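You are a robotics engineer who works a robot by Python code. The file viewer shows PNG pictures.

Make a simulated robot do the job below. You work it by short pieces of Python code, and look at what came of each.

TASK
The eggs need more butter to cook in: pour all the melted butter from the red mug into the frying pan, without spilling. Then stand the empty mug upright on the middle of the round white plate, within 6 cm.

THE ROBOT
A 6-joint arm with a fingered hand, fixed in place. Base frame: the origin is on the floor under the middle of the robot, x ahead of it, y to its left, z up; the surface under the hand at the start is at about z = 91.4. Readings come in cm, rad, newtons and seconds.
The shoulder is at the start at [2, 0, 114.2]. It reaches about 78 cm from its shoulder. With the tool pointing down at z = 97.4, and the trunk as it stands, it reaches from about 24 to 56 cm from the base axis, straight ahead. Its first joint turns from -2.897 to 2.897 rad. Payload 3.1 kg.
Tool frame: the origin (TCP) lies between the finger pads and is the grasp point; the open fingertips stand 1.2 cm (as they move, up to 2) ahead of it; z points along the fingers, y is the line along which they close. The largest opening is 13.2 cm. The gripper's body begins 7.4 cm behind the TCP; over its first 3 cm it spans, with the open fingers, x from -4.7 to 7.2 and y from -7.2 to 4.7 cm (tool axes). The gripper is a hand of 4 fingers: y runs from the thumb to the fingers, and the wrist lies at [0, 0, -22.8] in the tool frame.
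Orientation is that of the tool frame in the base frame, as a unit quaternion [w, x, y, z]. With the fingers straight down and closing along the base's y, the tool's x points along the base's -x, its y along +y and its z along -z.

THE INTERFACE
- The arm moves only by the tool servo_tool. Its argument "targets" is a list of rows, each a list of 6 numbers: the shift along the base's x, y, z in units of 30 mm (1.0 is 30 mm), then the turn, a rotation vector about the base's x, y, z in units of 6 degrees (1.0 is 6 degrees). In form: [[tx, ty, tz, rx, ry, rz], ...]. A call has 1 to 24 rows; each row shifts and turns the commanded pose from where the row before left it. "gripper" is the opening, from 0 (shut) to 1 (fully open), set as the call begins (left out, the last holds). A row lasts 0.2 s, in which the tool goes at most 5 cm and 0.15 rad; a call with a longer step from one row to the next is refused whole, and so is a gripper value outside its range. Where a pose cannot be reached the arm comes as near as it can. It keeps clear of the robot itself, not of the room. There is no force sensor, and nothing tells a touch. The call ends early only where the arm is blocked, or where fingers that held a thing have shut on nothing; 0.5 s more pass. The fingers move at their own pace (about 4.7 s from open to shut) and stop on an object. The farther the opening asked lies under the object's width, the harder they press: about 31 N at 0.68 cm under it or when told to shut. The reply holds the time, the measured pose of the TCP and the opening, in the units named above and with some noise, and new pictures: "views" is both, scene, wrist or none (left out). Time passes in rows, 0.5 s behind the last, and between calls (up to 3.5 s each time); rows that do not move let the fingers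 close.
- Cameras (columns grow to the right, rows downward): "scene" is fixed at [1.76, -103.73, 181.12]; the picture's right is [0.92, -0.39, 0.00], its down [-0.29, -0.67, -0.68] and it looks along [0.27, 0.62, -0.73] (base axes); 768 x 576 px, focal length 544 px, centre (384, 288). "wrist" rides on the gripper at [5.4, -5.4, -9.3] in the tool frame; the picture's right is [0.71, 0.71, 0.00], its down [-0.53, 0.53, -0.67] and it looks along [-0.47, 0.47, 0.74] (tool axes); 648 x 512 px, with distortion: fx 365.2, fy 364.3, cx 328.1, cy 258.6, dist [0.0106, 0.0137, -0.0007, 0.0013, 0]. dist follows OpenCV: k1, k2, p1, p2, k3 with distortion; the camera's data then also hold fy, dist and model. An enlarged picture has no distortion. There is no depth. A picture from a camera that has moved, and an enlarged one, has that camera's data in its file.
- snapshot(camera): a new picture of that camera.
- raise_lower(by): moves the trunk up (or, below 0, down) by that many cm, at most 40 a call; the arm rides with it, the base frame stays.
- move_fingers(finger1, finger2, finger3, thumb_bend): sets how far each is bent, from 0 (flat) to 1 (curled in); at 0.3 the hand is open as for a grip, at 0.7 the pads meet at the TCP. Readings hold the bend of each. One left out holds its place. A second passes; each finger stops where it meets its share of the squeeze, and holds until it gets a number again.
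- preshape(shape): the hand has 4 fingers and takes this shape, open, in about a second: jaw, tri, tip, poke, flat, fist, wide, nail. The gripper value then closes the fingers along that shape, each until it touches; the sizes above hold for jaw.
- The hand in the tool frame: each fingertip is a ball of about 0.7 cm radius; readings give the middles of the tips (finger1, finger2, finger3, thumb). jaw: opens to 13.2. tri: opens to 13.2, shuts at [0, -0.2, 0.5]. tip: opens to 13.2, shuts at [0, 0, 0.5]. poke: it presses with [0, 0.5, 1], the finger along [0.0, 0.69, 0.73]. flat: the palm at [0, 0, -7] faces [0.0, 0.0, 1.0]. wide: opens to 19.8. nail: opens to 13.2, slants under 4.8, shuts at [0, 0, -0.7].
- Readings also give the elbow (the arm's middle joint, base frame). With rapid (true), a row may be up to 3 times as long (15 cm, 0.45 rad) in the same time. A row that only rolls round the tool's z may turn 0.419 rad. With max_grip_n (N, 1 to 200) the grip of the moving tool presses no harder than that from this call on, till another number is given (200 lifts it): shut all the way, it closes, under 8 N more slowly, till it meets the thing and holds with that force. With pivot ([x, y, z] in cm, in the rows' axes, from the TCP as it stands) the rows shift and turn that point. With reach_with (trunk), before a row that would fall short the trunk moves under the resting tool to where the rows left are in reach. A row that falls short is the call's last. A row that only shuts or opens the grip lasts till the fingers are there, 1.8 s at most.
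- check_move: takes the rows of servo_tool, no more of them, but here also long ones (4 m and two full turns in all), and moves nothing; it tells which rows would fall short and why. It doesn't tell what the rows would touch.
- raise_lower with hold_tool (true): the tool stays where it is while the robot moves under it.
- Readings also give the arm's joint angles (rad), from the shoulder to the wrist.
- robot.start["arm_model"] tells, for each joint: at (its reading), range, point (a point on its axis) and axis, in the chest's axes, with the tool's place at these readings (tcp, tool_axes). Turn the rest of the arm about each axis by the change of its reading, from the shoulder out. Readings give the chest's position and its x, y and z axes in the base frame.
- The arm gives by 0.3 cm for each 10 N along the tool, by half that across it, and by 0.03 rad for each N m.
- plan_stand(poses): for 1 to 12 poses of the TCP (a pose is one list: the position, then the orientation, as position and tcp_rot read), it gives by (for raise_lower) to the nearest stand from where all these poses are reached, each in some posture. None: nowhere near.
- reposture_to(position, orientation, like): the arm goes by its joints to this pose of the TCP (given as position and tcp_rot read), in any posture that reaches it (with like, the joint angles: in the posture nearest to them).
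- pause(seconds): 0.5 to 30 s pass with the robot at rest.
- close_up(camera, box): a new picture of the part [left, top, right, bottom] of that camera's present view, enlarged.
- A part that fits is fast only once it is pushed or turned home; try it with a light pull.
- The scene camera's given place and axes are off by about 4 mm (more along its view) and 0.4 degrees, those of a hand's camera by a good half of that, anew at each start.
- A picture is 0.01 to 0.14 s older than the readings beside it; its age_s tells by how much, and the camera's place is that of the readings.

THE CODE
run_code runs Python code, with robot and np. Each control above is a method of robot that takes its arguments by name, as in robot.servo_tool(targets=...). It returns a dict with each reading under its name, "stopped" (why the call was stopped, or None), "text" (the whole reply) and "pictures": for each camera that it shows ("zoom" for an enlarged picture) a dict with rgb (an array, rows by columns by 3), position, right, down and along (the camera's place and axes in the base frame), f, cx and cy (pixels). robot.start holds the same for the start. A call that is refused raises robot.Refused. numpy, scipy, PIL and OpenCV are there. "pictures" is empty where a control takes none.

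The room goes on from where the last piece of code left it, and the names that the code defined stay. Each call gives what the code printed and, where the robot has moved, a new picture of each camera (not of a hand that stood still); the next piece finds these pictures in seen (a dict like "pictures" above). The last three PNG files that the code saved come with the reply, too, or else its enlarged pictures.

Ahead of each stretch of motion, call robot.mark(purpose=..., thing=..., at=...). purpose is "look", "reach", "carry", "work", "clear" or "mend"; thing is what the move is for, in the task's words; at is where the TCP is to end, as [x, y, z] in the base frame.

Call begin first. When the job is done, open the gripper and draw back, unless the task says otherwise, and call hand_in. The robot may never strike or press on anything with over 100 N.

Request:
begin()

```text
The code runs in /workdir/runs/start0.
time_s: 0.0
position: [25.29, -21.23, 131.28]
tcp_rot: [0.0, 0.0, 1.0, 0.0]
width: 13.17
shape: jaw
bend: [0.3, 0.3, 0.3, 0.3]
fingertips: [[7.24, 0.0, 0.48], [-0.05, 7.2, 0.45], [-7.24, 0.03, 0.46], [-0.04, -7.26, 0.62]]
joint angles: [0.742, 0.159, 0.0, 1.025, 0.0, 1.957, -2.313]
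elbow: [7.6, -5.09, 140.84]
trunk travel left (down, up): [-26.7, 11.9]
chest position: [0.04, 0.02, 114.2]
chest axes: [[1.0, -0.0002, -0.0006], [0.0002, 1.0, -0.0002], [0.0006, 0.0002, 1.0]]
at 0 s; pictures: scene, wrist
```

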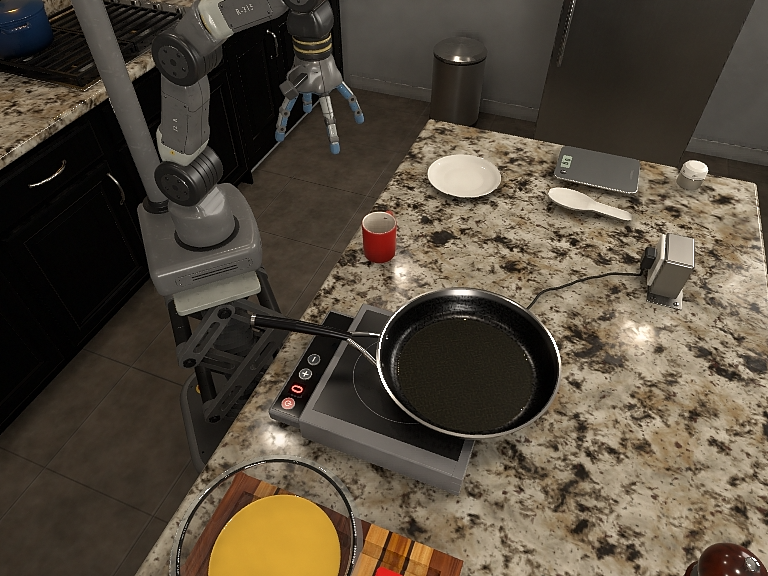

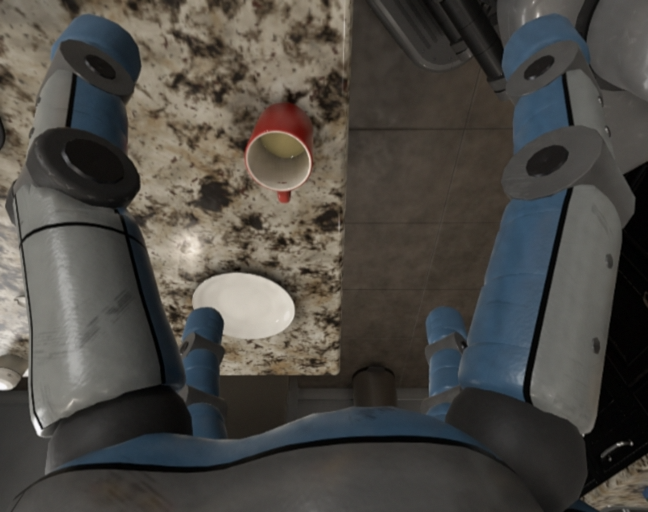

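```python
s=robot.start
print({k:v for k,v in s.items() if k not in('pictures',)})
for k,p in s['pictures'].items():
    print(k,{a:b for a,b in p.items() if a!='rgb'})
from PIL import Image
z1=robot.close_up(camera='scene',box=[330,190,430,280])
z2=robot.close_up(camera='wrist',box=[210,90,350,220])
z3=robot.close_up(camera='scene',box=[230,260,590,510])
for i,z in enumerate([z1,z2,z3]):
    p=z['pictures']['zoom']; print({a:b for a,b in p.items() if a!='rgb'},p['rgb'].shape)
    Image.fromarray(p['rgb']).save(f'z{i}.png')
```

```text
{'stopped': None, 'text': 'time_s: 0.0\nposition: [25.29, -21.23, 131.28]\ntcp_rot: [0.0, 0.0, 1.0, 0.0]\nwidth: 13.17\nshape: jaw\nbend: [0.3, 0.3, 0.3, 0.3]\nfingertips: [[7.24, 0.0, 0.48], [-0.05, 7.2, 0.45], [-7.24, 0.03, 0.46], [-0.04, -7.26, 0.62]]\njoint angles: [0.742, 0.159, 0.0, 1.025, 0.0, 1.957, -2.313]\nelbow: [7.6, -5.09, 140.84]\ntrunk travel left (down, up): [-26.7, 11.9]\nchest position: [0.04, 0.02, 114.2]\nchest axes: [[1.0, -0.0002, -0.0006], [0.0002, 1.0, -0.0002], [0.0006, 0.0002, 1.0]]', 'time_s': 0.0, 'position': [25.29, -21.23, 131.28], 'tcp_rot': [0.0, 0.0, 1.0, 0.0], 'width': 13.17, 'shape': 'jaw', 'bend': [0.3, 0.3, 0.3, 0.3], 'fingertips': [[7.24, 0.0, 0.48], [-0.05, 7.2, 0.45], [-7.24, 0.03, 0.46], [-0.04, -7.26, 0.62]], 'joint angles': [0.742, 0.159, 0.0, 1.025, 0.0, 1.957, -2.313], 'elbow': [7.6, -5.09, 140.84], 'trunk travel left (down, up)': [-26.7, 11.9], 'chest position': [0.04, 0.02, 114.2], 'chest axes': [[1.0, -0.0002, -0.0006], [0.0002, 1.0, -0.0002], [0.0006, 0.0002, 1.0]], 'arm_model': {'at': [0.74229, 0.15917, 0.0, 1.02538, -0.00017, 1.95721, -2.31291], 'range': [[-2.86234, 2.86234], [-1.46608, 2.05949], [0.0, 0.0], [0.03491, 2.56563], [-2.86234, 2.86234], [-2.00713, 2.00713], [-3.00197, 3.00197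]], 'point': [[1.94, -0.02, -15.04], [1.93, -0.03, 0.07], [2.89, -0.91, 8.21], [7.57, -5.22, 26.66], [12.54, -9.78, 33.04], [25.08, -21.29, 39.97], [25.08, -21.29, 32.97]], 'axis': [[0.0006, 0.0002, -1.0], [0.676, 0.7369, 0.0006], [0.0, 0.0, 0.0], [0.676, 0.7369, 0.0006], [0.6824, -0.6262, 0.377], [0.676, 0.7369, 0.0005], [0.0005, 0.0002, -1.0]], 'slides': [False, False, False, False, False, False, False], 'tcp': [25.09, -21.29, 17.18], 'tool_axes': [[-1.0, 0.0003, -0.0005], [0.0003, 1.0, 0.0002], [0.0005, 0.0002, -1.0]]}}
scene {'position': array([   1.76, -103.73,  181.12]), 'right': array([ 0.9192, -0.3938,  0.    ]), 'down': array([-0.2888, -0.6741, -0.6798]), 'along': array([ 0.2677,  0.6249, -0.7334]), 'f': 544.1, 'cx': 384.0, 'cy': 288.0, 'age_s': 0.118}
wrist {'position': array([ 19.87, -26.71, 140.56]), 'right': array([-0.7073,  0.7069,  0.0028]), 'down': array([0.5281, 0.5257, 0.6669]), 'along': array([ 0.4699,  0.4731, -0.7452]), 'f': 365.2, 'cx': 328.1, 'cy': 258.6, 'fy': 364.3, 'dist': array([ 0.0106,  0.0137, -0.0007,  0.0013,  0.    ]), 'model': 'radial', 'age_s': 0.02}
{'position': array([   1.76, -103.73,  181.12]), 'right': array([ 0.9192, -0.3938,  0.    ]), 'down': array([-0.2888, -0.6741, -0.6798]), 'along': array([ 0.2677,  0.6249, -0.7334]), 'f': 3482.3, 'cx': 409.6, 'cy': 627.2, 'age_s': 0.118} (576, 768, 3)
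{'position': array([ 19.87, -26.71, 140.56]), 'right': array([-0.7073,  0.7069,  0.0028]), 'down': array([0.5281, 0.5257, 0.6669]), 'along': array([ 0.4699,  0.4731, -0.7452]), 'f': 1445.2, 'cx': 514.3, 'cy': 666.0, 'age_s': 0.02} (513, 648, 3)
{'position': array([   1.76, -103.73,  181.12]), 'right': array([ 0.9192, -0.3938,  0.    ]), 'down': array([-0.2888, -0.6741, -0.6798]), 'along': array([ 0.2677,  0.6249, -0.7334]), 'f': 1160.8, 'cx': 328.5, 'cy': 81.1, 'age_s': 0.118} (576, 768, 3)
at 0 s; pictures: z0.png, z1.png, z2.png
```

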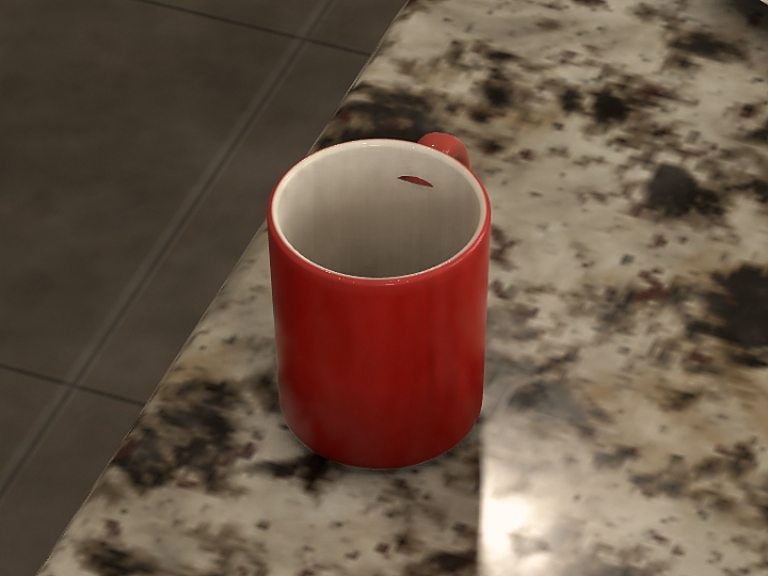

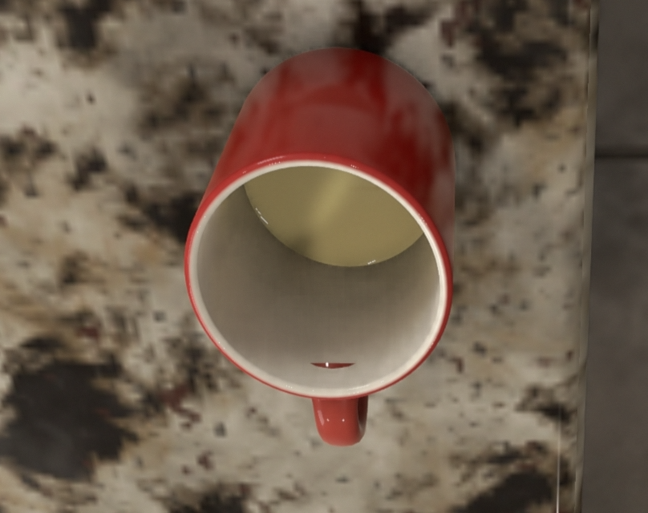

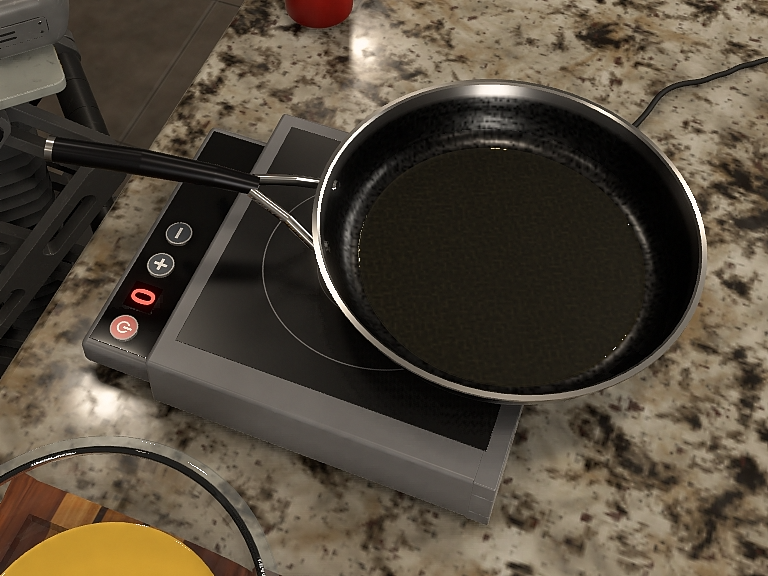

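```python
import cv2
from scipy.optimize import least_squares
from scipy.spatial.transform import Rotation as Rot
def ray(p,u,v):
    if 'dist' in p:
        K=np.array([[p['f'],0,p['cx']],[0,p.get('fy',p['f']),p['cy']],[0,0,1]])
        x,y=cv2.undistortPoints(np.array([[[u,v]]],float),K,np.array(p['dist']))[0,0]
    else: x,y=(u-p['cx'])/p['f'],(v-p['cy'])/p['f']
    d=x*np.array(p['right'])+y*np.array(p['down'])+np.array(p['along'])
    return np.array(p['position']),d/np.linalg.norm(d)
def onz(p,u,v,z):
    o,d=ray(p,u,v); return o+d*(z-o[2])/d[2]
def proj(p,X):
    X=np.atleast_2d(X)-p['position']
    c=np.stack([X@p['right'],X@p['down'],X@p['along']],1)
    if 'dist' in p:
        K=np.array([[p['f'],0,p['cx']],[0,p.get('fy',p['f']),p['cy']],[0,0,1]])
        return cv2.projectPoints(c,np.zeros(3),np.zeros(3),K,np.array(p['dist']))[0][:,0]
    return np.stack([p['cx']+p['f']*c[:,0]/c[:,2],p['cy']+p['f']*c[:,1]/c[:,2]],1)
def tri(*a):
    A=np.zeros((3,3));b=np.zeros(3)
    for p,u,v in a:
        o,d=ray(p,u,v);M=np.eye(3)-np.outer(d,d);A+=M;b+=M@o
    X=np.linalg.solve(A,b)
    return X,[np.linalg.norm(np.cross(X-ray(*q)[0],ray(*q)[1])) for q in a]
P1,P2,P3=[z['pictures']['zoom'] for z in (z1,z2,z3)]
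S=s['pictures']['scene'];W=s['pictures']['wrist']
def fitc(pts):
    pts=np.array(pts)[:,:2]
    r=least_squares(lambda q:np.linalg.norm(pts-q[:2],axis=1)-q[2],[*pts.mean(0),4]);return r.x.round(2),np.abs(r.fun).max().round(2)
rim1=[(268,210),(491,215),(380,139),(380,285),(300,160),(455,157),(300,262),(460,263)]
rim2=[(185,270),(453,285),(320,155),(320,399),(220,187),(410,192),(228,360),(415,367)]
print(tri((P1,379,210),(P2,319,277)))
print('handle mark',tri((P1,416,181),(P2,333,365)))
for z in (99,100,100.5,101,102):
    print(z,fitc([onz(P1,*q,z) for q in rim1]),fitc([onz(P2,*q,z) for q in rim2]))
print('base',fitc([onz(P1,*q,91.4) for q in [(282,415),(300,443),(340,463),(380,468),(420,463),(460,444),(481,410)]]),fitc([onz(P2,*q,91.4) for q in [(245,103),(280,65),(340,47),(400,65),(440,105)]]))
pan=[(313,230),(335,155),(400,98),(490,80),(600,103),(680,172),(707,260),(680,337),(620,383),(520,404),(420,381),(345,315)]
for z in (100,102,104,106):
    print('pan',z,fitc([onz(P3,*q,z) for q in pan]))
z4=robot.close_up(camera='scene',box=[410,135,520,215]);z5=robot.close_up(camera='wrist',box=[175,250,315,360])
P4,P5=z4['pictures']['zoom'],z5['pictures']['zoom']
```

```text
(array([ 37.92113473, -16.63126414, 101.05340609]), [np.float64(0.02525274470017442), np.float64(0.02525274470016427)])
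handle mark (array([ 40.55628375, -13.97826763,  99.53858452]), [np.float64(0.10884851821607185), np.float64(0.10884851821605293)])
99 (array([ 38.85, -14.42,   4.05]), np.float64(0.04)) (array([ 39.06, -15.94,   4.14]), np.float64(0.05))
100 (array([ 38.4 , -15.51,   4.  ]), np.float64(0.04)) (array([ 38.59, -16.2 ,   4.04]), np.float64(0.05))
100.5 (array([ 38.17, -16.06,   3.97]), np.float64(0.04)) (array([ 38.36, -16.33,   4.  ]), np.float64(0.05))
101 (array([ 37.95, -16.6 ,   3.95]), np.float64(0.04)) (array([ 38.13, -16.46,   3.95]), np.float64(0.05))
102 (array([ 37.5 , -17.69,   3.9 ]), np.float64(0.04)) (array([ 37.67, -16.72,   3.85]), np.float64(0.05))
base (array([ 38.15, -16.06,   3.82]), np.float64(0.05)) (array([ 38.34, -16.28,   3.85]), np.float64(0.02))
pan 100 (array([ 38.99, -55.87,  16.76]), np.float64(0.31))
pan 102 (array([ 38.07, -57.05,  16.34]), np.float64(0.31))
pan 104 (array([ 37.15, -58.23,  15.93]), np.float64(0.3))
pan 106 (array([ 36.23, -59.41,  15.52]), np.float64(0.29))
at 0 s; pictures: 005_zoom.png, 006_zoom.png
```

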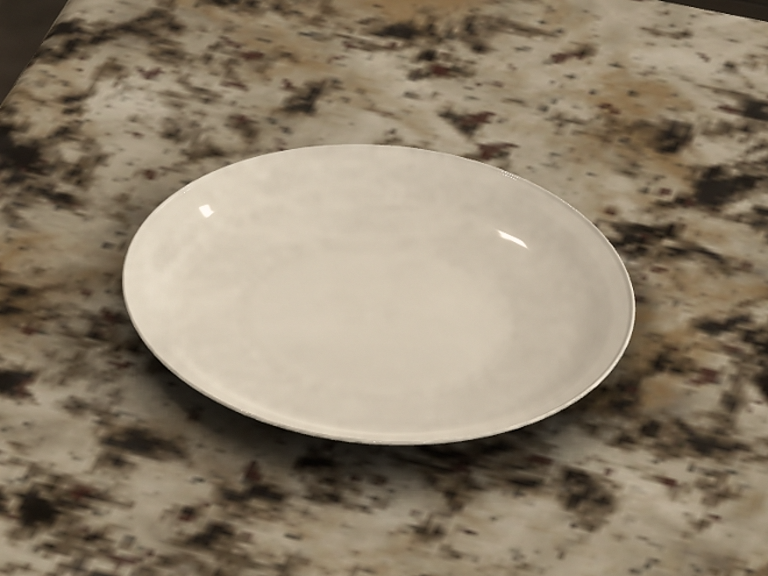

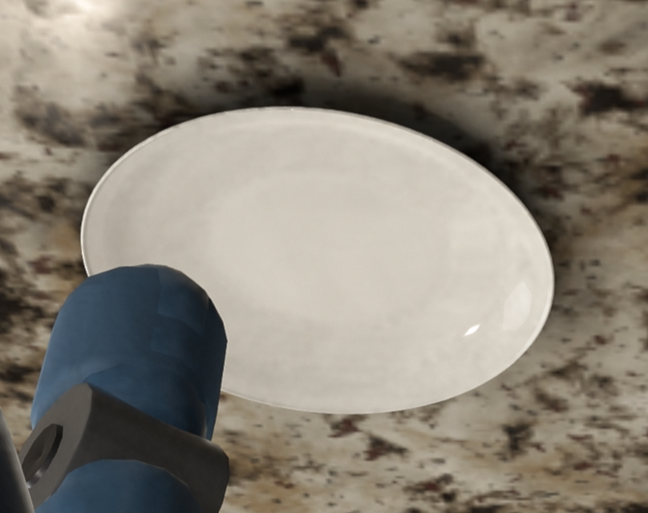

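```python
pl4=[(122,280),(170,197),(260,156),(360,144),(500,170),(600,230),(636,310),(600,384),(500,433),(390,445),(260,420),(170,370)]
pl5=[(81,235),(120,158),(200,117),(290,106),(400,125),(500,182),(554,280),(520,358),(440,402),(350,414),(260,403)]
for z in (92,93,93.5,94,95):
    print(z,fitc([onz(P4,*q,z) for q in pl4]),fitc([onz(P5,*q,z) for q in pl5]))
print('handle end',tri((P1,441,138),(P2,341,436)))
for z in (97,98,99,100): print(onz(P2,341,446,z))
# butter level
for z in (92,93,94,95): print('butter',z,fitc([onz(P2,*q,z) for q in [(245,186),(265,226),(300,255),(350,267),(390,258),(422,236)]]))
print('counter edge',[onz(S,*q,91.4).round(1) for q in [(430,120),(352,240),(290,338),(200,475),(135,574),(755,183)]])
print('counter edge w',[onz(W,*q,91.4).round(1) for q in [(352,10),(347,200),(340,374)]])
z6=robot.close_up(camera='scene',box=[400,400,520,500]);z7=robot.close_up(camera='scene',box=[240,290,400,450]);z8=robot.close_up(camera='wrist',box=[0,60,130,190])
P6,P7,P8=[z['pictures']['zoom'] for z in (z6,z7,z8)]
```

```text
92 (array([71.45,  2.64, 10.07]), np.float64(0.07)) (array([72.23,  1.77, 10.24]), np.float64(0.06))
93 (array([70.67,  1.45,  9.96]), np.float64(0.07)) (array([71.15,  1.19, 10.03]), np.float64(0.05))
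93.5 (array([70.28,  0.85,  9.9 ]), np.float64(0.07)) (array([70.61,  0.89,  9.92]), np.float64(0.05))
94 (array([69.89,  0.26,  9.84]), np.float64(0.07)) (array([70.07,  0.6 ,  9.82]), np.float64(0.05))
95 (array([69.11, -0.94,  9.73]), np.float64(0.07)) (array([6.899e+01, 1.000e-02, 9.610e+00]), np.float64(0.05))
handle end (array([ 42.39414765, -12.06488765,  99.53204756]), [np.float64(0.13125610203941512), np.float64(0.13125610203941226)])
[ 44.26215721 -10.85530493  97.        ]
[ 43.70219033 -11.21927864  98.        ]
[ 43.14222345 -11.58325236  99.        ]
[ 42.58225657 -11.94722608 100.        ]
butter 92 (array([ 38.54, -16.22,   3.47]), np.float64(0.03))
butter 93 (array([ 38.15, -16.43,   3.4 ]), np.float64(0.03))
butter 94 (array([ 37.77, -16.65,   3.33]), np.float64(0.03))
butter 95 (array([ 37.39, -16.87,   3.25]), np.float64(0.03))
counter edge [array([76.2, 33.3, 91.4]), array([33.6, -9.5, 91.4]), array([ 11. , -32.6,  91.4]), array([-11.5, -54.9,  91.4]), array([-23.3, -66.6,  91.4]), array([143.3, -31.3,  91.4])]
counter edge w [array([ 22.6, -20. ,  91.4]), array([40. , -2.2, 91.4]), array([76.4, 34.3, 91.4])]
at 0 s; pictures: 007_zoom.png, 008_zoom.png, 009_zoom.png
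```

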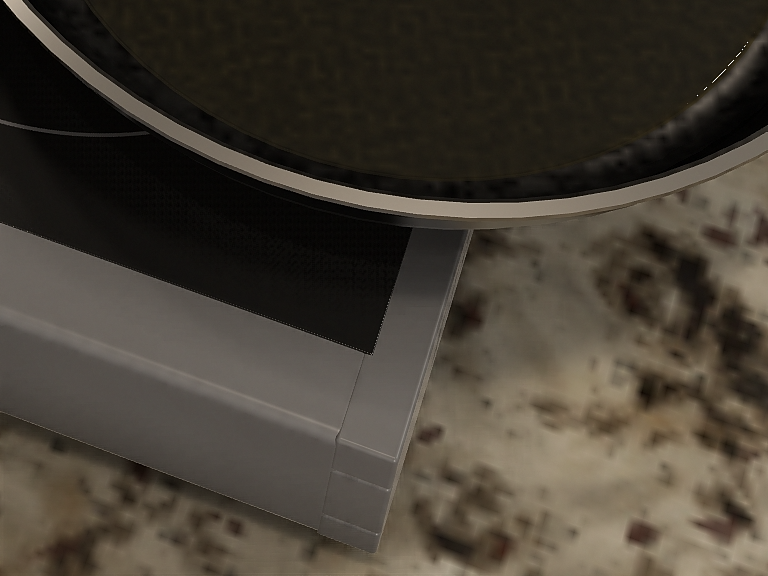

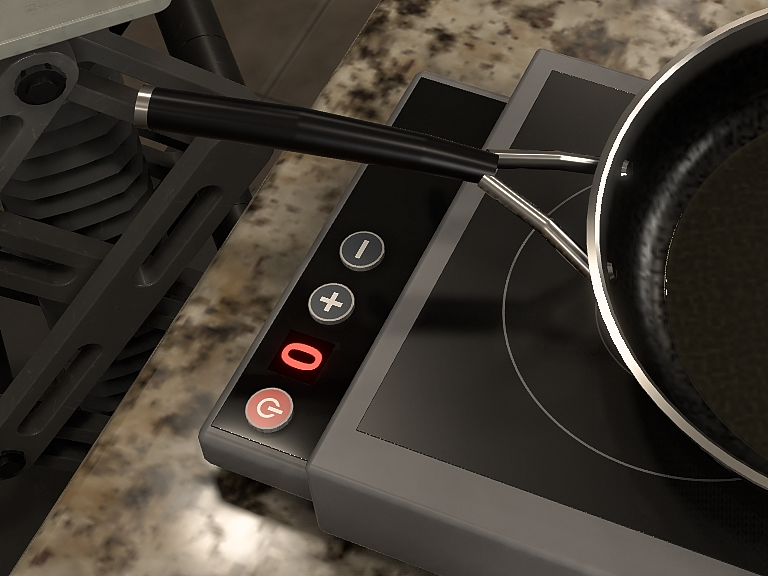

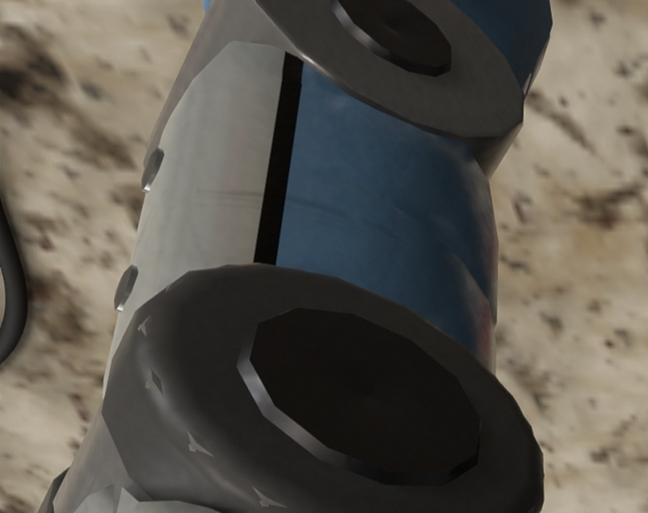

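```python
for zb in (91.4,92.4,93):
    B=onz(P6,376,553,zb)
    r=least_squares(lambda q:proj(P6,[B[0],B[1],q[0]])[0]-[396,458],[97]);print(zb,B,r.x,r.fun)
for z in (97,98,99):
    print(z,[onz(P3,*q,z).round(1) for q in [(176,340),(488,449),(290,127),(284,115),(148,365),(502,481)]])
    print('ring',fitc([onz(P3,*q,z) for q in [(312,195),(275,228),(263,270),(280,320),(330,358),(398,370)]]))
    print('floor',fitc([onz(P3,*q,z+.6) for q in [(358,250),(385,188),(440,155),(500,148),(580,172),(630,225),(645,290),(612,355),(530,390),(440,372),(380,320)]]))
for z in (104,106,108,110,112): print('handle',z,onz(P3,48,149,z).round(1),onz(P3,255,184,z).round(1),onz(P3,316,213,z).round(1))
z9=robot.close_up(camera='scene',box=[240,20,400,165]);z10=robot.close_up(camera='scene',box=[80,0,440,330])
P9=z9['pictures']['zoom']
```

```text
91.4 [ 27.35468376 -75.43925849  91.4       ] [97.82870326] [3.59604683 0.90527262]
92.4 [ 27.06941087 -75.75458107  92.4       ] [98.75705031] [3.59604682 0.90527264]
93 [ 26.89824714 -75.94377462  93.        ] [99.31405853] [3.59604683 0.90527263]
97 [array([  9.6, -53.7,  97. ]), array([ 28.6, -72.1,  97. ]), array([ 26.7, -36.1,  97. ]), array([ 26.8, -34.5,  97. ]), array([  6.8, -55. ,  97. ]), array([ 28.3, -74.7,  97. ])]
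ring (array([ 27.73, -53.8 ,   9.76]), np.float64(0.15))
floor (array([ 37.7 , -57.48,  12.31]), np.float64(0.17))
98 [array([  9.5, -54.3,  98. ]), array([ 28.3, -72.4,  98. ]), array([ 26.4, -36.9,  98. ]), array([ 26.5, -35.3,  98. ]), array([  6.8, -55.6,  98. ]), array([ 28. , -75.1,  98. ])]
ring (array([ 27.42, -54.4 ,   9.64]), np.float64(0.15))
floor (array([ 37.27, -58.03,  12.16]), np.float64(0.16))
99 [array([  9.4, -54.9,  99. ]), array([ 27.9, -72.8,  99. ]), array([ 26.1, -37.7,  99. ]), array([ 26.2, -36.1,  99. ]), array([  6.7, -56.1,  99. ]), array([ 27.7, -75.4,  99. ])]
ring (array([ 27.11, -54.99,   9.53]), np.float64(0.15))
floor (array([ 36.84, -58.58,  12.01]), np.float64(0.16))
handle 104 [  4.6 -35.8 104. ] [ 19.6 -46.4 104. ] [ 23.2 -51.2 104. ]
handle 106 [  4.5 -37.6 106. ] [ 19.2 -47.9 106. ] [ 22.6 -52.5 106. ]
handle 108 [  4.5 -39.4 108. ] [ 18.7 -49.4 108. ] [ 22.1 -53.9 108. ]
handle 110 [  4.4 -41.1 110. ] [ 18.2 -50.9 110. ] [ 21.5 -55.3 110. ]
handle 112 [  4.3 -42.9 112. ] [ 17.8 -52.3 112. ] [ 20.9 -56.6 112. ]
at 0 s; pictures: 010_zoom.png, 011_zoom.png
```

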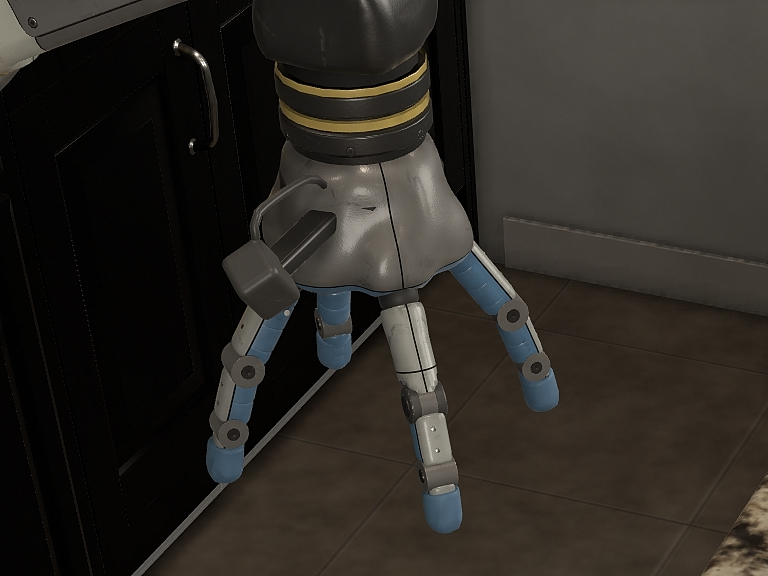

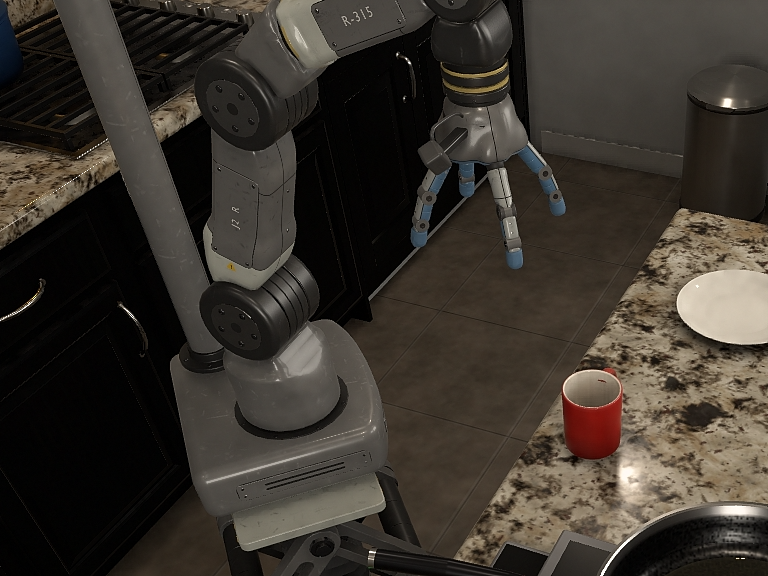

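```python
am=s['arm_model'];q0=np.array(am['at']);AX=np.array(am['axis']);PT=np.array(am['point']);RG=np.array(am['range'])
chest=np.array(s['chest position'])
def fk(q,ch=None):
    ch=chest if ch is None else ch
    R=np.eye(3);t=np.zeros(3);pts=[]
    for i in range(7):
        pts.append(R@PT[i]+t+ch)
        if i==2: continue
        Ri=Rot.from_rotvec(AX[i]/np.linalg.norm(AX[i])*(q[i]-q0[i])).as_matrix()
        t=t+R@(PT[i]-Ri@PT[i]);R=R@Ri
    return R@np.array(am['tcp'])+t+ch,R@np.array(am['tool_axes']).T,pts
idx=[0,1,3,4,5,6]
def ik(p,R,qs,ch=None):
    def f(x):
        q=np.zeros(7);q[idx]=x;a,b,_=fk(q,ch)
        return np.r_[(a-p)/20,Rot.from_matrix(b@R.T).as_rotvec(),1e-3*(x-qs[idx])]
    r=least_squares(f,qs[idx]);q=np.zeros(7);q[idx]=r.x;return q,np.abs(r.fun[:6]).max()
D=np.radians
def Rz(a): return Rot.from_euler('z',a,degrees=True).as_matrix()
def Rtool(az,p):
    z=np.array([np.cos(D(p)),0,-np.sin(D(p))]);x=np.array([np.sin(D(p)),0,np.cos(D(p))])
    return Rz(az)@np.stack([x,np.cross(z,x),z],1)
PITCH=49;AZ=-5;HP=5.9;TIPZ=1.15;PHI=-56
mug=np.array([38.2,-16.4,91.4]);plate=np.array([70.4,0.85,92.0]);panc=np.array([37.0,-58.4,104.3])
Rmt=Rtool(0,PITCH);tmt=np.array([0,0,HP])-TIPZ*Rmt[:,2]   # tool in the mug's frame
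def tool_from_mug(b,Rm): return b+Rm@tmt,Rm@Rmt
dm=np.array([np.cos(D(PHI)),np.sin(D(PHI)),0]);lipm=3.9*dm+[0,0,9.5]
def pour_pose(lip,daz,tau):
    Rm=Rz(daz)@Rot.from_euler('y',tau,degrees=True).as_matrix()@Rz(-PHI)
    return np.array(lip)-Rm@lipm,Rm
pg,Rg=tool_from_mug(mug,Rz(AZ));ppre=pg-9*Rg[:,2]
p0=np.array(s['position'])
def ease(n,r=2):
    w=np.ones(n);k=np.arange(1,r+1)/(r+1);w[:r]=k;w[-r:]=k[::-1];return np.cumsum(w)/w.sum()
path=[]
for u in ease(24,1):
    R=Rtool(AZ+10*(1-u),90+(PITCH-90)*u)@Rz(-(180-AZ-10)*(1-u))
    path.append((p0+(ppre-p0)*u,R))
def show(path,q,every=1):
    for i,(p,R) in enumerate(path):
        qn,e=ik(p,R,q);dq=np.abs(qn-q).max();q=qn
        if i%every==0 or i==len(path)-1: print(i,p.round(1),q[idx].round(2),'dq %.2f e %.3f'%(dq,e),'wrist',fk(q)[2][5].round(1),'LIM' if ((q<RG[:,0]-1e-6)|(q>RG[:,1]+1e-6)).any() else '')
    return q
def rows(path,p,R):
    out=[]
    for pn,Rn in path:
        out.append([*((pn-p)/3),*(Rot.from_matrix(Rn@R.T).as_rotvec()/D(6))]);p,R=pn,Rn
    out=np.array(out);print('max step cm %.2f rad %.3f'%(np.linalg.norm(out[:,:3],axis=1).max()*3,np.linalg.norm(out[:,3:],axis=1).max()*D(6)))
    return out.tolist()
def RR(r): w,x,y,z=r['tcp_rot'];return Rot.from_quat([x,y,z,w]).as_matrix()
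q=show(path,q0,2);rw=rows(path,p0,RR(s))
qg=show([(ppre+(pg-ppre)*u,Rg) for u in (.33,.66,1)],q)
print('pour')
keys=[((38,-21,116),-65,0),((40,-38,117),-90,5),((40,-50,115),-130,25),((40,-54.5,112),-165,55),((40,-54.5,108.5),-178,75),((40,-54.5,107.5),-180,90),((40,-54.5,107.5),-180,118)]
q=show([tool_from_mug(*pour_pose(*k)) for k in keys],qg)
print('plate')
for az in (0,10): show([tool_from_mug(plate+[0,0,h],Rz(az)) for h in (6,0)],qg)
print(robot.check_move(targets=rw)['text'])
```

```text
0 [ 25.4 -21.1 130.7] [ 0.74  0.14  1.08  0.01  1.91 -2.24] dq 0.08 e 0.000 wrist [ 25.1 -21.1 153.5] 
2 [ 26.  -20.6 128.4] [ 0.75  0.06  1.28  0.06  1.76 -1.96] dq 0.14 e 0.000 wrist [ 24.2 -20.8 151.1] 
4 [ 26.5 -20.2 126.1] [ 0.76 -0.01  1.44  0.1   1.61 -1.69] dq 0.13 e 0.000 wrist [ 23.3 -20.3 148.7] 
6 [ 27.1 -19.7 123.8] [ 0.77 -0.06  1.6   0.15  1.46 -1.43] dq 0.13 e 0.000 wrist [ 22.5 -19.9 146.2] 
8 [ 27.6 -19.2 121.6] [ 0.78 -0.11  1.74  0.19  1.32 -1.18] dq 0.12 e 0.000 wrist [ 21.7 -19.4 143.6] 
10 [ 28.2 -18.8 119.3] [ 0.78 -0.14  1.88  0.25  1.18 -0.95] dq 0.12 e 0.000 wrist [ 20.8 -18.8 140.9] 
12 [ 28.7 -18.3 117. ] [ 0.79 -0.17  2.    0.31  1.04 -0.73] dq 0.11 e 0.000 wrist [ 20.1 -18.2 138.1] 
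14 [ 29.2 -17.8 114.7] [ 0.79 -0.18  2.13  0.4   0.9  -0.53] dq 0.10 e 0.000 wrist [ 19.3 -17.6 135.2] 
16 [ 29.8 -17.3 112.4] [ 0.79 -0.18  2.24  0.51  0.76 -0.36] dq 0.08 e 0.000 wrist [ 18.6 -16.9 132.3] 
18 [ 30.3 -16.9 110.1] [ 0.79 -0.17  2.35  0.67  0.63 -0.25] dq 0.09 e 0.000 wrist [ 18.  -16.2 129.2] 
20 [ 30.9 -16.4 107.8] [ 0.79 -0.13  2.45  0.94  0.51 -0.25] dq 0.15 e 0.000 wrist [ 17.4 -15.5 126.1] 
22 [ 31.4 -15.9 105.5] [ 0.78 -0.07  2.54  1.34  0.44 -0.39] dq 0.22 e 0.000 wrist [ 16.8 -14.7 123. ] 
23 [ 31.6 -15.8 105. ] [ 0.78 -0.05  2.56  1.47  0.43 -0.45] dq 0.12 e 0.000 wrist [ 16.7 -14.5 122.2] 
max step cm 1.20 rad 0.144
0 [ 33.5 -16.  102.7] [ 0.72  0.08  2.53  1.74  0.41 -0.69] dq 0.27 e 0.000 wrist [ 18.6 -14.7 119.9] 
1 [ 35.4 -16.2 100.5] [ 0.67  0.21  2.48  1.98  0.41 -0.91] dq 0.24 e 0.000 wrist [ 20.6 -14.9 117.7] 
2 [ 37.4 -16.3  98.2] [ 0.63  0.33  2.42  2.18  0.42 -1.08] dq 0.19 e 0.000 wrist [ 22.6 -15.  115.4] 
pour
0 [ 35.6 -17.3 113.3] [ 0.67 -0.14  2.27  0.76  0.49  0.47] dq 1.54 e 0.000 wrist [ 20.8 -15.  130.5] 
1 [ 39.4 -33.5 114.7] [0.82 0.26 1.71 0.37 0.56 1.12] dq 0.65 e 0.000 wrist [ 27.  -26.6 132.5] 
2 [ 42.8 -45.7 114.4] [0.87 0.79 0.83 0.1  0.96 2.09] dq 0.97 e 0.000 wrist [ 33.5 -37.5 133.5] 
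3 [ 44.4 -52.7 114. ] [0.96 1.15 0.25 0.23 1.03 2.76] dq 0.67 e 0.005 wrist [ 32.1 -42.9 130.6] 
4 [ 43.7 -53.7 112. ] [1.   0.86 1.03 0.76 0.4  2.52] dq 0.78 e 0.000 wrist [ 28.9 -41.9 124.5] 
5 [ 42.7 -53.9 111.8] [1.05 0.83 1.26 1.8  0.41 1.62] dq 1.04 e 0.000 wrist [ 25.5 -41.5 120.2] 
6 [ 40.4 -53.9 112.6] [1.14 0.92 1.41 2.42 0.94 1.24] dq 0.62 e 0.000 wrist [ 21.3 -41.5 111.9] 
plate
0 [ 69.6   0.8 104.8] [-0.02  1.06  0.73  3.12 -0.63 -1.54] dq 1.69 e 0.000 wrist [ 54.7   0.8 122. ] LIM
1 [69.6  0.8 98.8] [-0.02  1.14  0.81  3.12 -0.48 -1.54] dq 0.15 e 0.000 wrist [ 54.7   0.8 116. ] LIM
0 [ 69.7   0.7 104.8] [ 0.04  1.08  0.69  6.5   0.67 -5.05] dq 4.33 e 0.000 wrist [ 54.9  -1.9 122. ] LIM
1 [69.7  0.7 98.8] [ 0.04  1.16  0.77  6.56  0.53 -5.11] dq 0.15 e 0.000 wrist [ 54.9  -1.9 116. ] LIM
every row is in reach
fingertips at the last pose, as now bent (base frame): [[37.1, -16.2, 109.4], [31.1, -22.9, 104.7], [26.3, -15.3, 100.0], [32.4, -8.5, 104.7]]
at 0 s; pictures: scene, wrist
```

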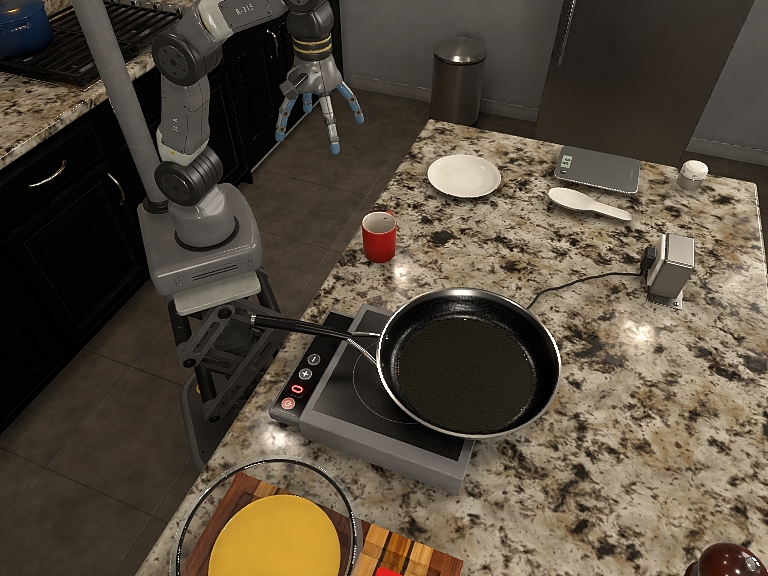

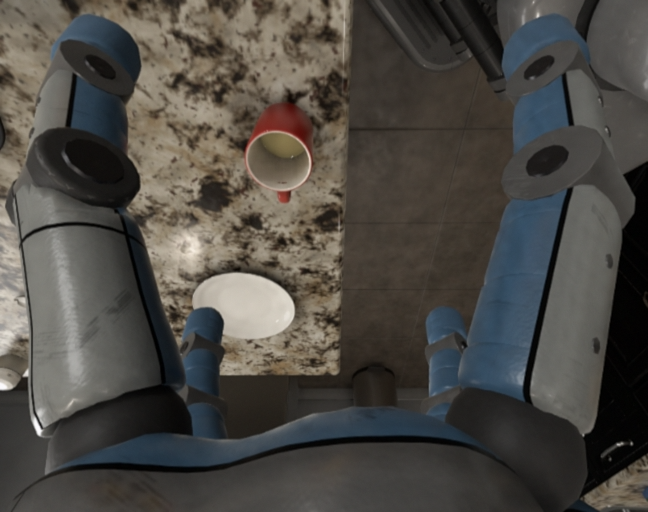

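```python
ppre=pg+Rz(AZ)@np.array([-2.5,0,9.5])
path=[]
for u in ease(24,1):
    R=Rtool(AZ+10*(1-u),90+(PITCH-90)*u)@Rz(-(180-AZ-10)*(1-u))
    path.append((p0+(ppre-p0)*u,R))
q=show(path,q0,6);rw=rows(path,p0,RR(s))
c=robot.check_move(targets=rw);print(c['text'])
assert 'every row is in reach' in c['text']
robot.mark(purpose='reach',thing='red mug',at=pg.tolist())
r=robot.servo_tool(targets=rw);print(r['text'])
cmd=path[-1]
print(np.array(r['position'])-cmd[0],Rot.from_matrix(RR(r)@cmd[1].T).as_rotvec())
```

```text
0 [ 25.5 -21.1 130.8] [ 0.74  0.14  1.07  0.01  1.92 -2.24] dq 0.08 e 0.000 wrist [ 25.1 -21.1 153.6] 
6 [ 28.  -19.8 124.6] [ 0.75 -0.03  1.54  0.14  1.49 -1.41] dq 0.13 e 0.000 wrist [ 23.5 -20.  146.9] 
12 [ 30.5 -18.5 118.4] [ 0.74 -0.12  1.91  0.29  1.08 -0.66] dq 0.12 e 0.000 wrist [ 21.9 -18.4 139.5] 
18 [ 33.1 -17.1 112.3] [ 0.72 -0.13  2.22  0.58  0.66 -0.09] dq 0.07 e 0.000 wrist [ 20.7 -16.5 131.4] 
23 [ 35.  -16.1 107.7] [ 0.69 -0.05  2.41  1.21  0.41 -0.09] dq 0.11 e 0.000 wrist [ 20.1 -14.8 124.9] 
max step cm 1.13 rad 0.144
every row is in reach
fingertips at the last pose, as now bent (base frame): [[40.6, -16.7, 112.0], [34.5, -23.4, 107.3], [29.7, -15.8, 102.5], [35.8, -9.0, 107.3]]
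time_s: 5.8
position: [34.8, -16.17, 107.69]
tcp_rot: [0.017, 0.936, -0.041, 0.349]
width: 13.17
shape: jaw
bend: [0.3, 0.3, 0.3, 0.3]
fingertips: [[7.24, 0.0, 0.48], [-0.05, 7.2, 0.45], [-7.24, 0.03, 0.46], [-0.04, -7.26, 0.62]]
joint angles: [0.695, -0.054, 0.0, 2.416, 1.194, 0.412, -0.077]
elbow: [3.61, -1.24, 141.85]
joints allow a turn about the tool's z of: [2.967, -2.967]
trunk travel left (down, up): [-26.7, 11.9]
chest position: [0.03, 0.04, 114.2]
chest axes: [[1.0, 0.0, -0.0005], [0.0, 1.0, -0.0004], [0.0005, 0.0004, 1.0]]
[-0.15791635 -0.05364557  0.02208398] [-0.00304895  0.00192598 -0.00148287]
at 6 s; pictures: scene, wrist
```

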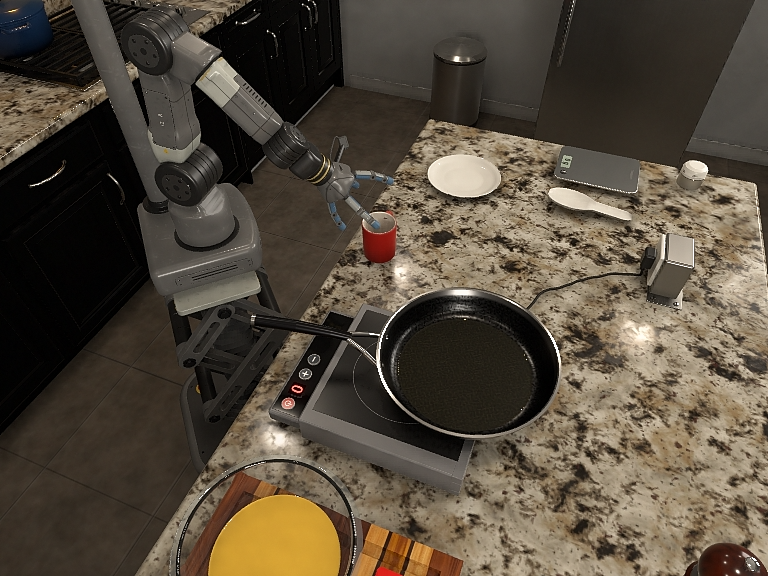

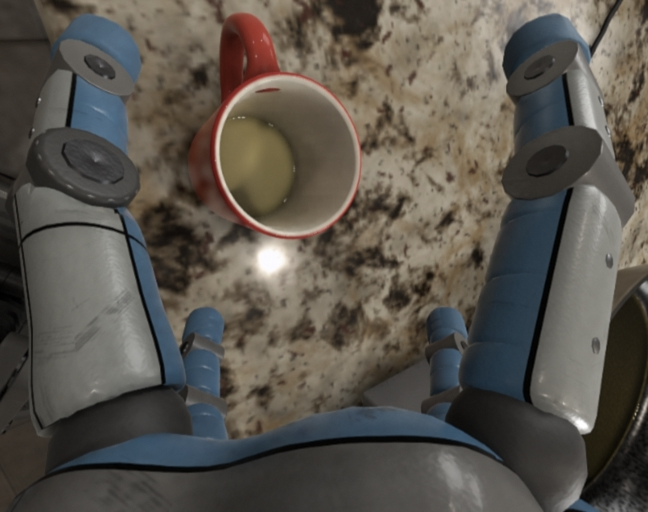

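```python
W2=seen['wrist']
za=robot.close_up(camera='wrist',box=[130,0,440,250]);PA=za['pictures']['zoom']
def circ(c,r,R=np.eye(3),n=72):
    t=np.linspace(0,2*np.pi,n,endpoint=False);return np.array(c)+(R@np.stack([r*np.cos(t),r*np.sin(t),0*t])).T
def overlay(p,sets,name):
    im=p['rgb'].copy()
    for X,col in sets:
        X=np.atleast_2d(X);X=X[(X-p['position'])@p['along']>1]
        if len(X)==0: continue
        for u,v in proj(p,X):
            if abs(u)<3000 and abs(v)<3000: cv2.circle(im,(int(round(u)),int(round(v))),1,col,-1)
    Image.fromarray(im).save(name)
overlay(PA,[(circ(mug+[0,0,9.5],3.95),(0,255,0)),(circ(mug+[0,0,0.3],3.85),(0,255,255)),(circ(mug+[0,0,1.6],3.4),(255,0,255))],'a.png')
zb=robot.close_up(camera='wrist',box=[340,250,648,500]);PB=zb['pictures']['zoom']
overlay(PB,[(circ(panc,15.87,n=200),(0,255,0)),(circ(panc-[0,0,5.1],12.07,n=200),(255,0,255))],'b.png')
print('hob corner',tri((W2,410,365),(P7,538,49)))
```

```text
hob corner (array([ 29.16661486, -33.96419467,  96.28853884]), [np.float64(2.194158115767623), np.float64(2.194158115767623)])
at 6 s; pictures: a.png, b.png
```

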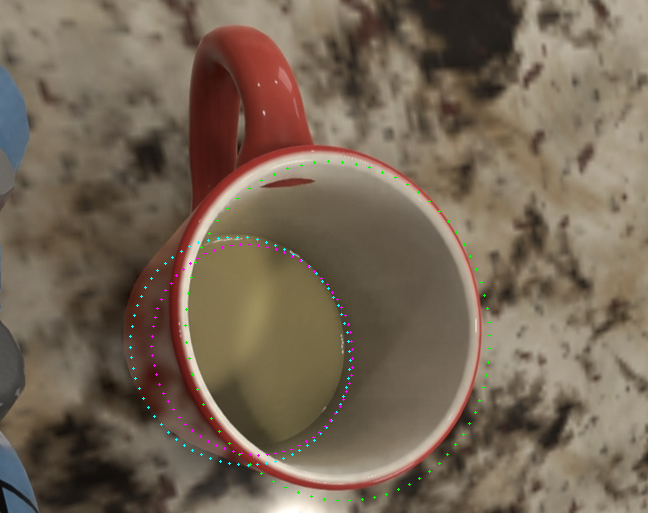

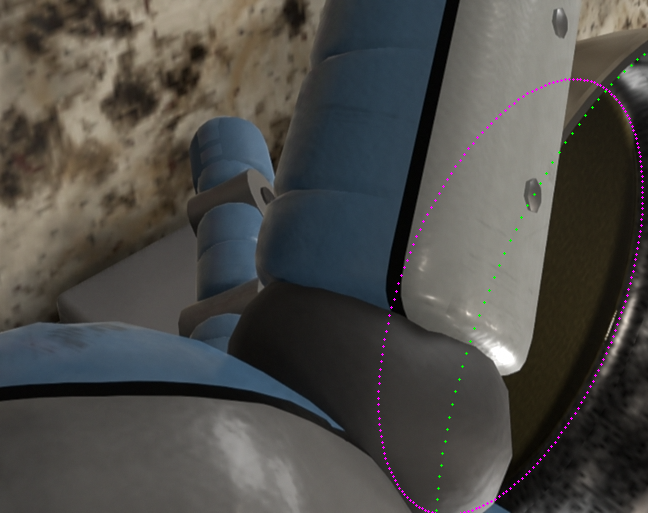

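```python
rimA=[(170,310),(482,325),(320,145),(335,490),(200,207),(420,183),(445,436),(215,430),(260,158)]
for z in (100.4,100.7,100.9,101.2): print(z,fitc([onz(PA,*q,z) for q in rimA]),fitc([onz(P2,*q,z) for q in rim2]),fitc([onz(P1,*q,z) for q in rim1]))
print('mark',tri((P1,416,181),(P2,333,365),(PA,288,183)),tri((P2,333,365),(PA,288,183)))
print('handle',onz(PA,235,26,98.5),onz(PA,245,120,99.6),onz(PA,304,110,99.6))
print('hob corner',tri((PB,59,297),(P7,538,49)))
overlay(W2,[(np.array(r['position'])+np.array(r['fingertips'])@RR(r).T,(255,0,0))],'a.png')
print(proj(W2,np.array(r['position'])+np.array(r['fingertips'])@RR(r).T))
```

```text
100.4 (array([ 38.47, -16.17,   4.09]), np.float64(0.04)) (array([ 38.41, -16.31,   4.01]), np.float64(0.05)) (array([ 38.22, -15.95,   3.98]), np.float64(0.04))
100.7 (array([ 38.38, -16.08,   4.02]), np.float64(0.04)) (array([ 38.27, -16.38,   3.98]), np.float64(0.05)) (array([ 38.08, -16.27,   3.96]), np.float64(0.04))
100.9 (array([ 38.32, -16.02,   3.98]), np.float64(0.04)) (array([ 38.18, -16.44,   3.96]), np.float64(0.05)) (array([ 37.99, -16.49,   3.95]), np.float64(0.04))
101.2 (array([ 38.23, -15.92,   3.91]), np.float64(0.04)) (array([ 38.04, -16.51,   3.93]), np.float64(0.05)) (array([ 37.86, -16.82,   3.94]), np.float64(0.04))
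mark (array([ 40.79331961, -13.68902784,  99.18361856]), [np.float64(0.19156709543006278), np.float64(0.17139408524281027), np.float64(0.14728181104405777)]) (array([ 41.13242604, -13.68108167,  98.64554575]), [np.float64(0.001079787160043014), np.float64(0.0010797871600493518)])
handle [ 43.41216095 -10.87111563  98.5       ] [ 41.27448707 -12.02292679  99.6       ] [ 42.4214894  -13.01906681  99.6       ]
hob corner (array([ 27.32219109, -32.68837007,  94.98239347]), [np.float64(0.015426889401927176), np.float64(0.015426889401926476)])
[[539.24779899  59.21411512]
 [444.22484981 324.65377875]
 [207.98552051 324.39692379]
 [114.25049577  57.98542427]]
at 6 s; pictures: a.png
```

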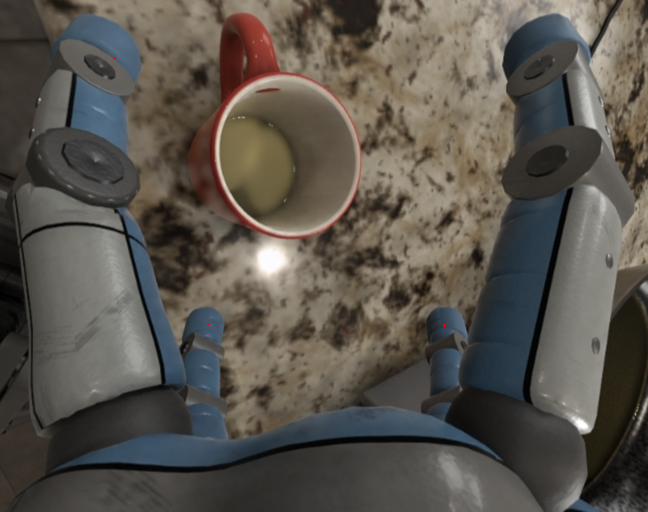

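```python
mug=np.array([38.35,-16.25,91.4]);TIPZ=0.95;tmt=np.array([0,0,HP])-TIPZ*Rmt[:,2]
pg,Rg=tool_from_mug(mug,Rz(AZ))
path=[(cmd[0]+(pg-cmd[0])*u,Rg) for u in ease(9,2)]
robot.mark(purpose='reach',thing='red mug',at=pg.tolist())
r=robot.servo_tool(targets=rows(path,*cmd),views='both');print(r['text']);cmd=path[-1]
print(np.array(r['position'])-cmd[0],Rot.from_matrix(RR(r)@cmd[1].T).as_rotvec())
print(np.array(r['position'])+np.array(r['fingertips'])@RR(r).T)
W3=r['pictures']['wrist']
overlay(W3,[(circ(mug+[0,0,9.3],4.0),(0,255,0))],'a.png')
Image.fromarray(robot.close_up(camera='scene',box=[290,160,450,280])['pictures']['zoom']['rgb']).save('b.png')
```

```text
max step cm 1.43 rad 0.000
time_s: 7.9
position: [37.79, -16.23, 97.8]
tcp_rot: [0.017, 0.936, -0.041, 0.349]
width: 13.17
shape: jaw
bend: [0.3, 0.3, 0.3, 0.3]
fingertips: [[7.24, 0.0, 0.48], [-0.05, 7.2, 0.45], [-7.24, 0.03, 0.46], [-0.04, -7.26, 0.62]]
joint angles: [0.623, 0.337, 0.0, 2.417, 2.189, 0.421, -1.086]
elbow: [12.02, -6.87, 138.98]
joints allow a turn about the tool's z of: [4.014, -1.92]
trunk travel left (down, up): [-26.7, 11.9]
chest position: [0.07, 0.01, 114.2]
chest axes: [[1.0, 0.0, -0.0009], [0.0, 1.0, -0.0002], [0.0009, 0.0002, 1.0]]
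[ 0.0608844  -0.03432035 -0.2169741 ] [-0.00304895  0.00192598 -0.00148287]
[[ 43.55471275 -16.72885315 102.1780398 ]
 [ 37.40762469 -23.42558601  97.45024143]
 [ 32.63552784 -15.81785167  92.71161612]
 [ 38.80758498  -9.03349144  97.28194072]]
at 8 s; pictures: scene, wrist, a.png, b.png
```

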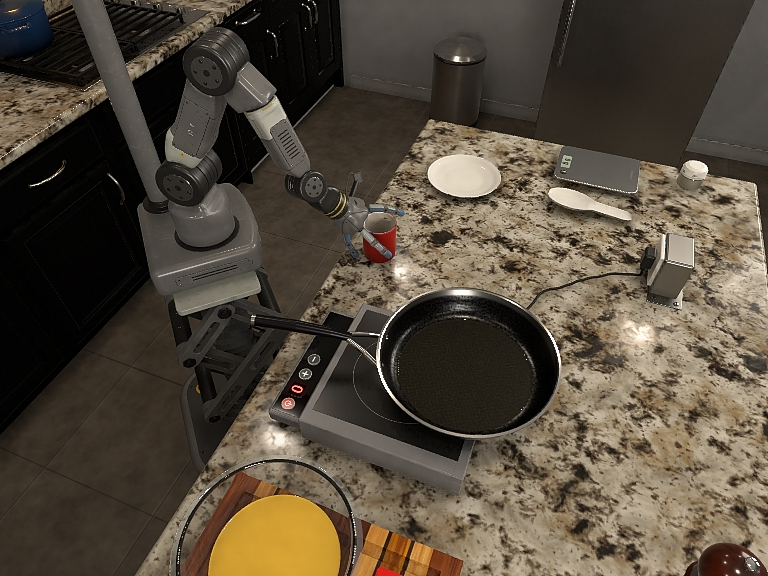

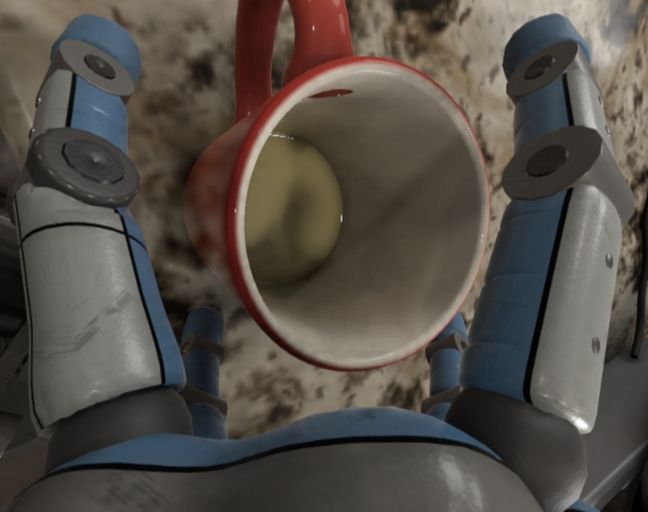

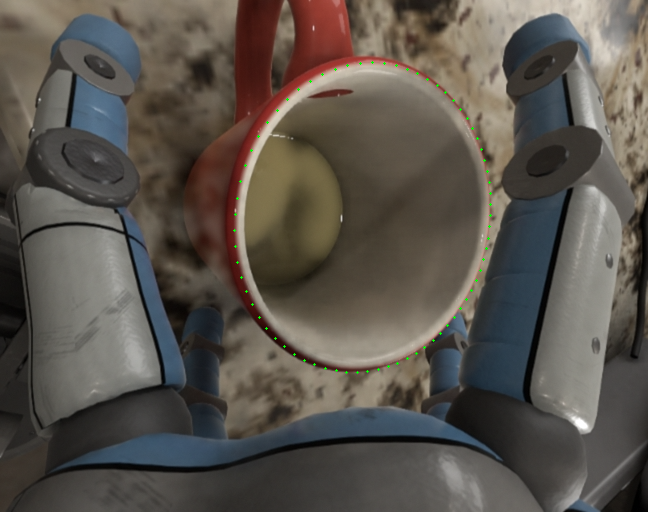

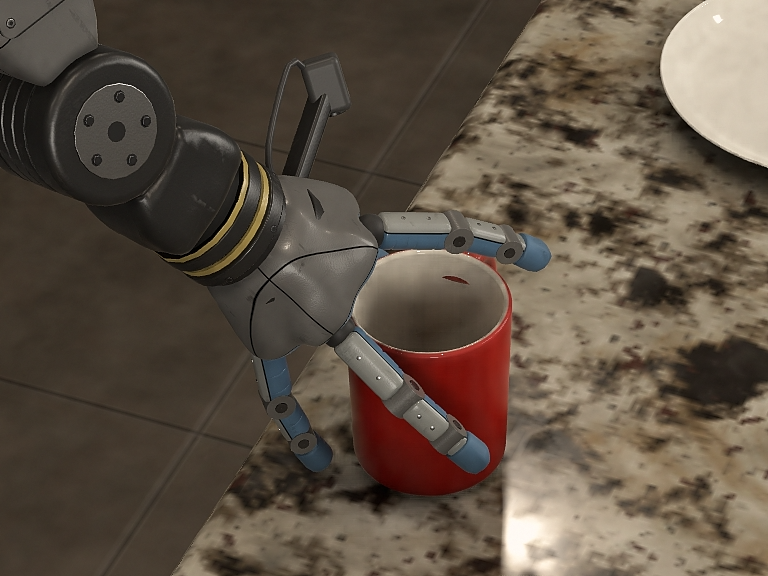

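```python
r=robot.move_fingers(finger2=0.7,thumb_bend=0.7,finger3=0.358);print(r['text'])
print(np.array(r['position'])+np.array(r['fingertips'])@RR(r).T)
```

```text
time_s: 9.2
position: [37.76, -16.18, 97.79]
tcp_rot: [0.015, 0.936, -0.041, 0.349]
width: 6.13
shape: fingers
bend: [0.3, 0.37, 0.35, 0.67]
fingertips: [[7.24, 0.0, 0.48], [-0.03, 5.99, 0.9], [-6.5, 0.06, 0.55], [-0.03, -2.35, 1.1]]
joint angles: [0.625, 0.337, 0.0, 2.419, 2.185, 0.421, -1.08]
elbow: [12.02, -6.87, 138.98]
trunk travel left (down, up): [-26.7, 11.9]
chest position: [0.07, 0.04, 114.2]
chest axes: [[1.0, 0.0, -0.0009], [0.0, 1.0, -0.0004], [0.0009, 0.0004, 1.0]]
[[ 43.52469705 -16.68719664 102.16710173]
 [ 37.80185149 -22.19621102  97.08682621]
 [ 33.21907252 -15.84004339  93.11875744]
 [ 38.6598716  -13.8993512   96.94013404]]
at 9 s; pictures: scene, wrist
```

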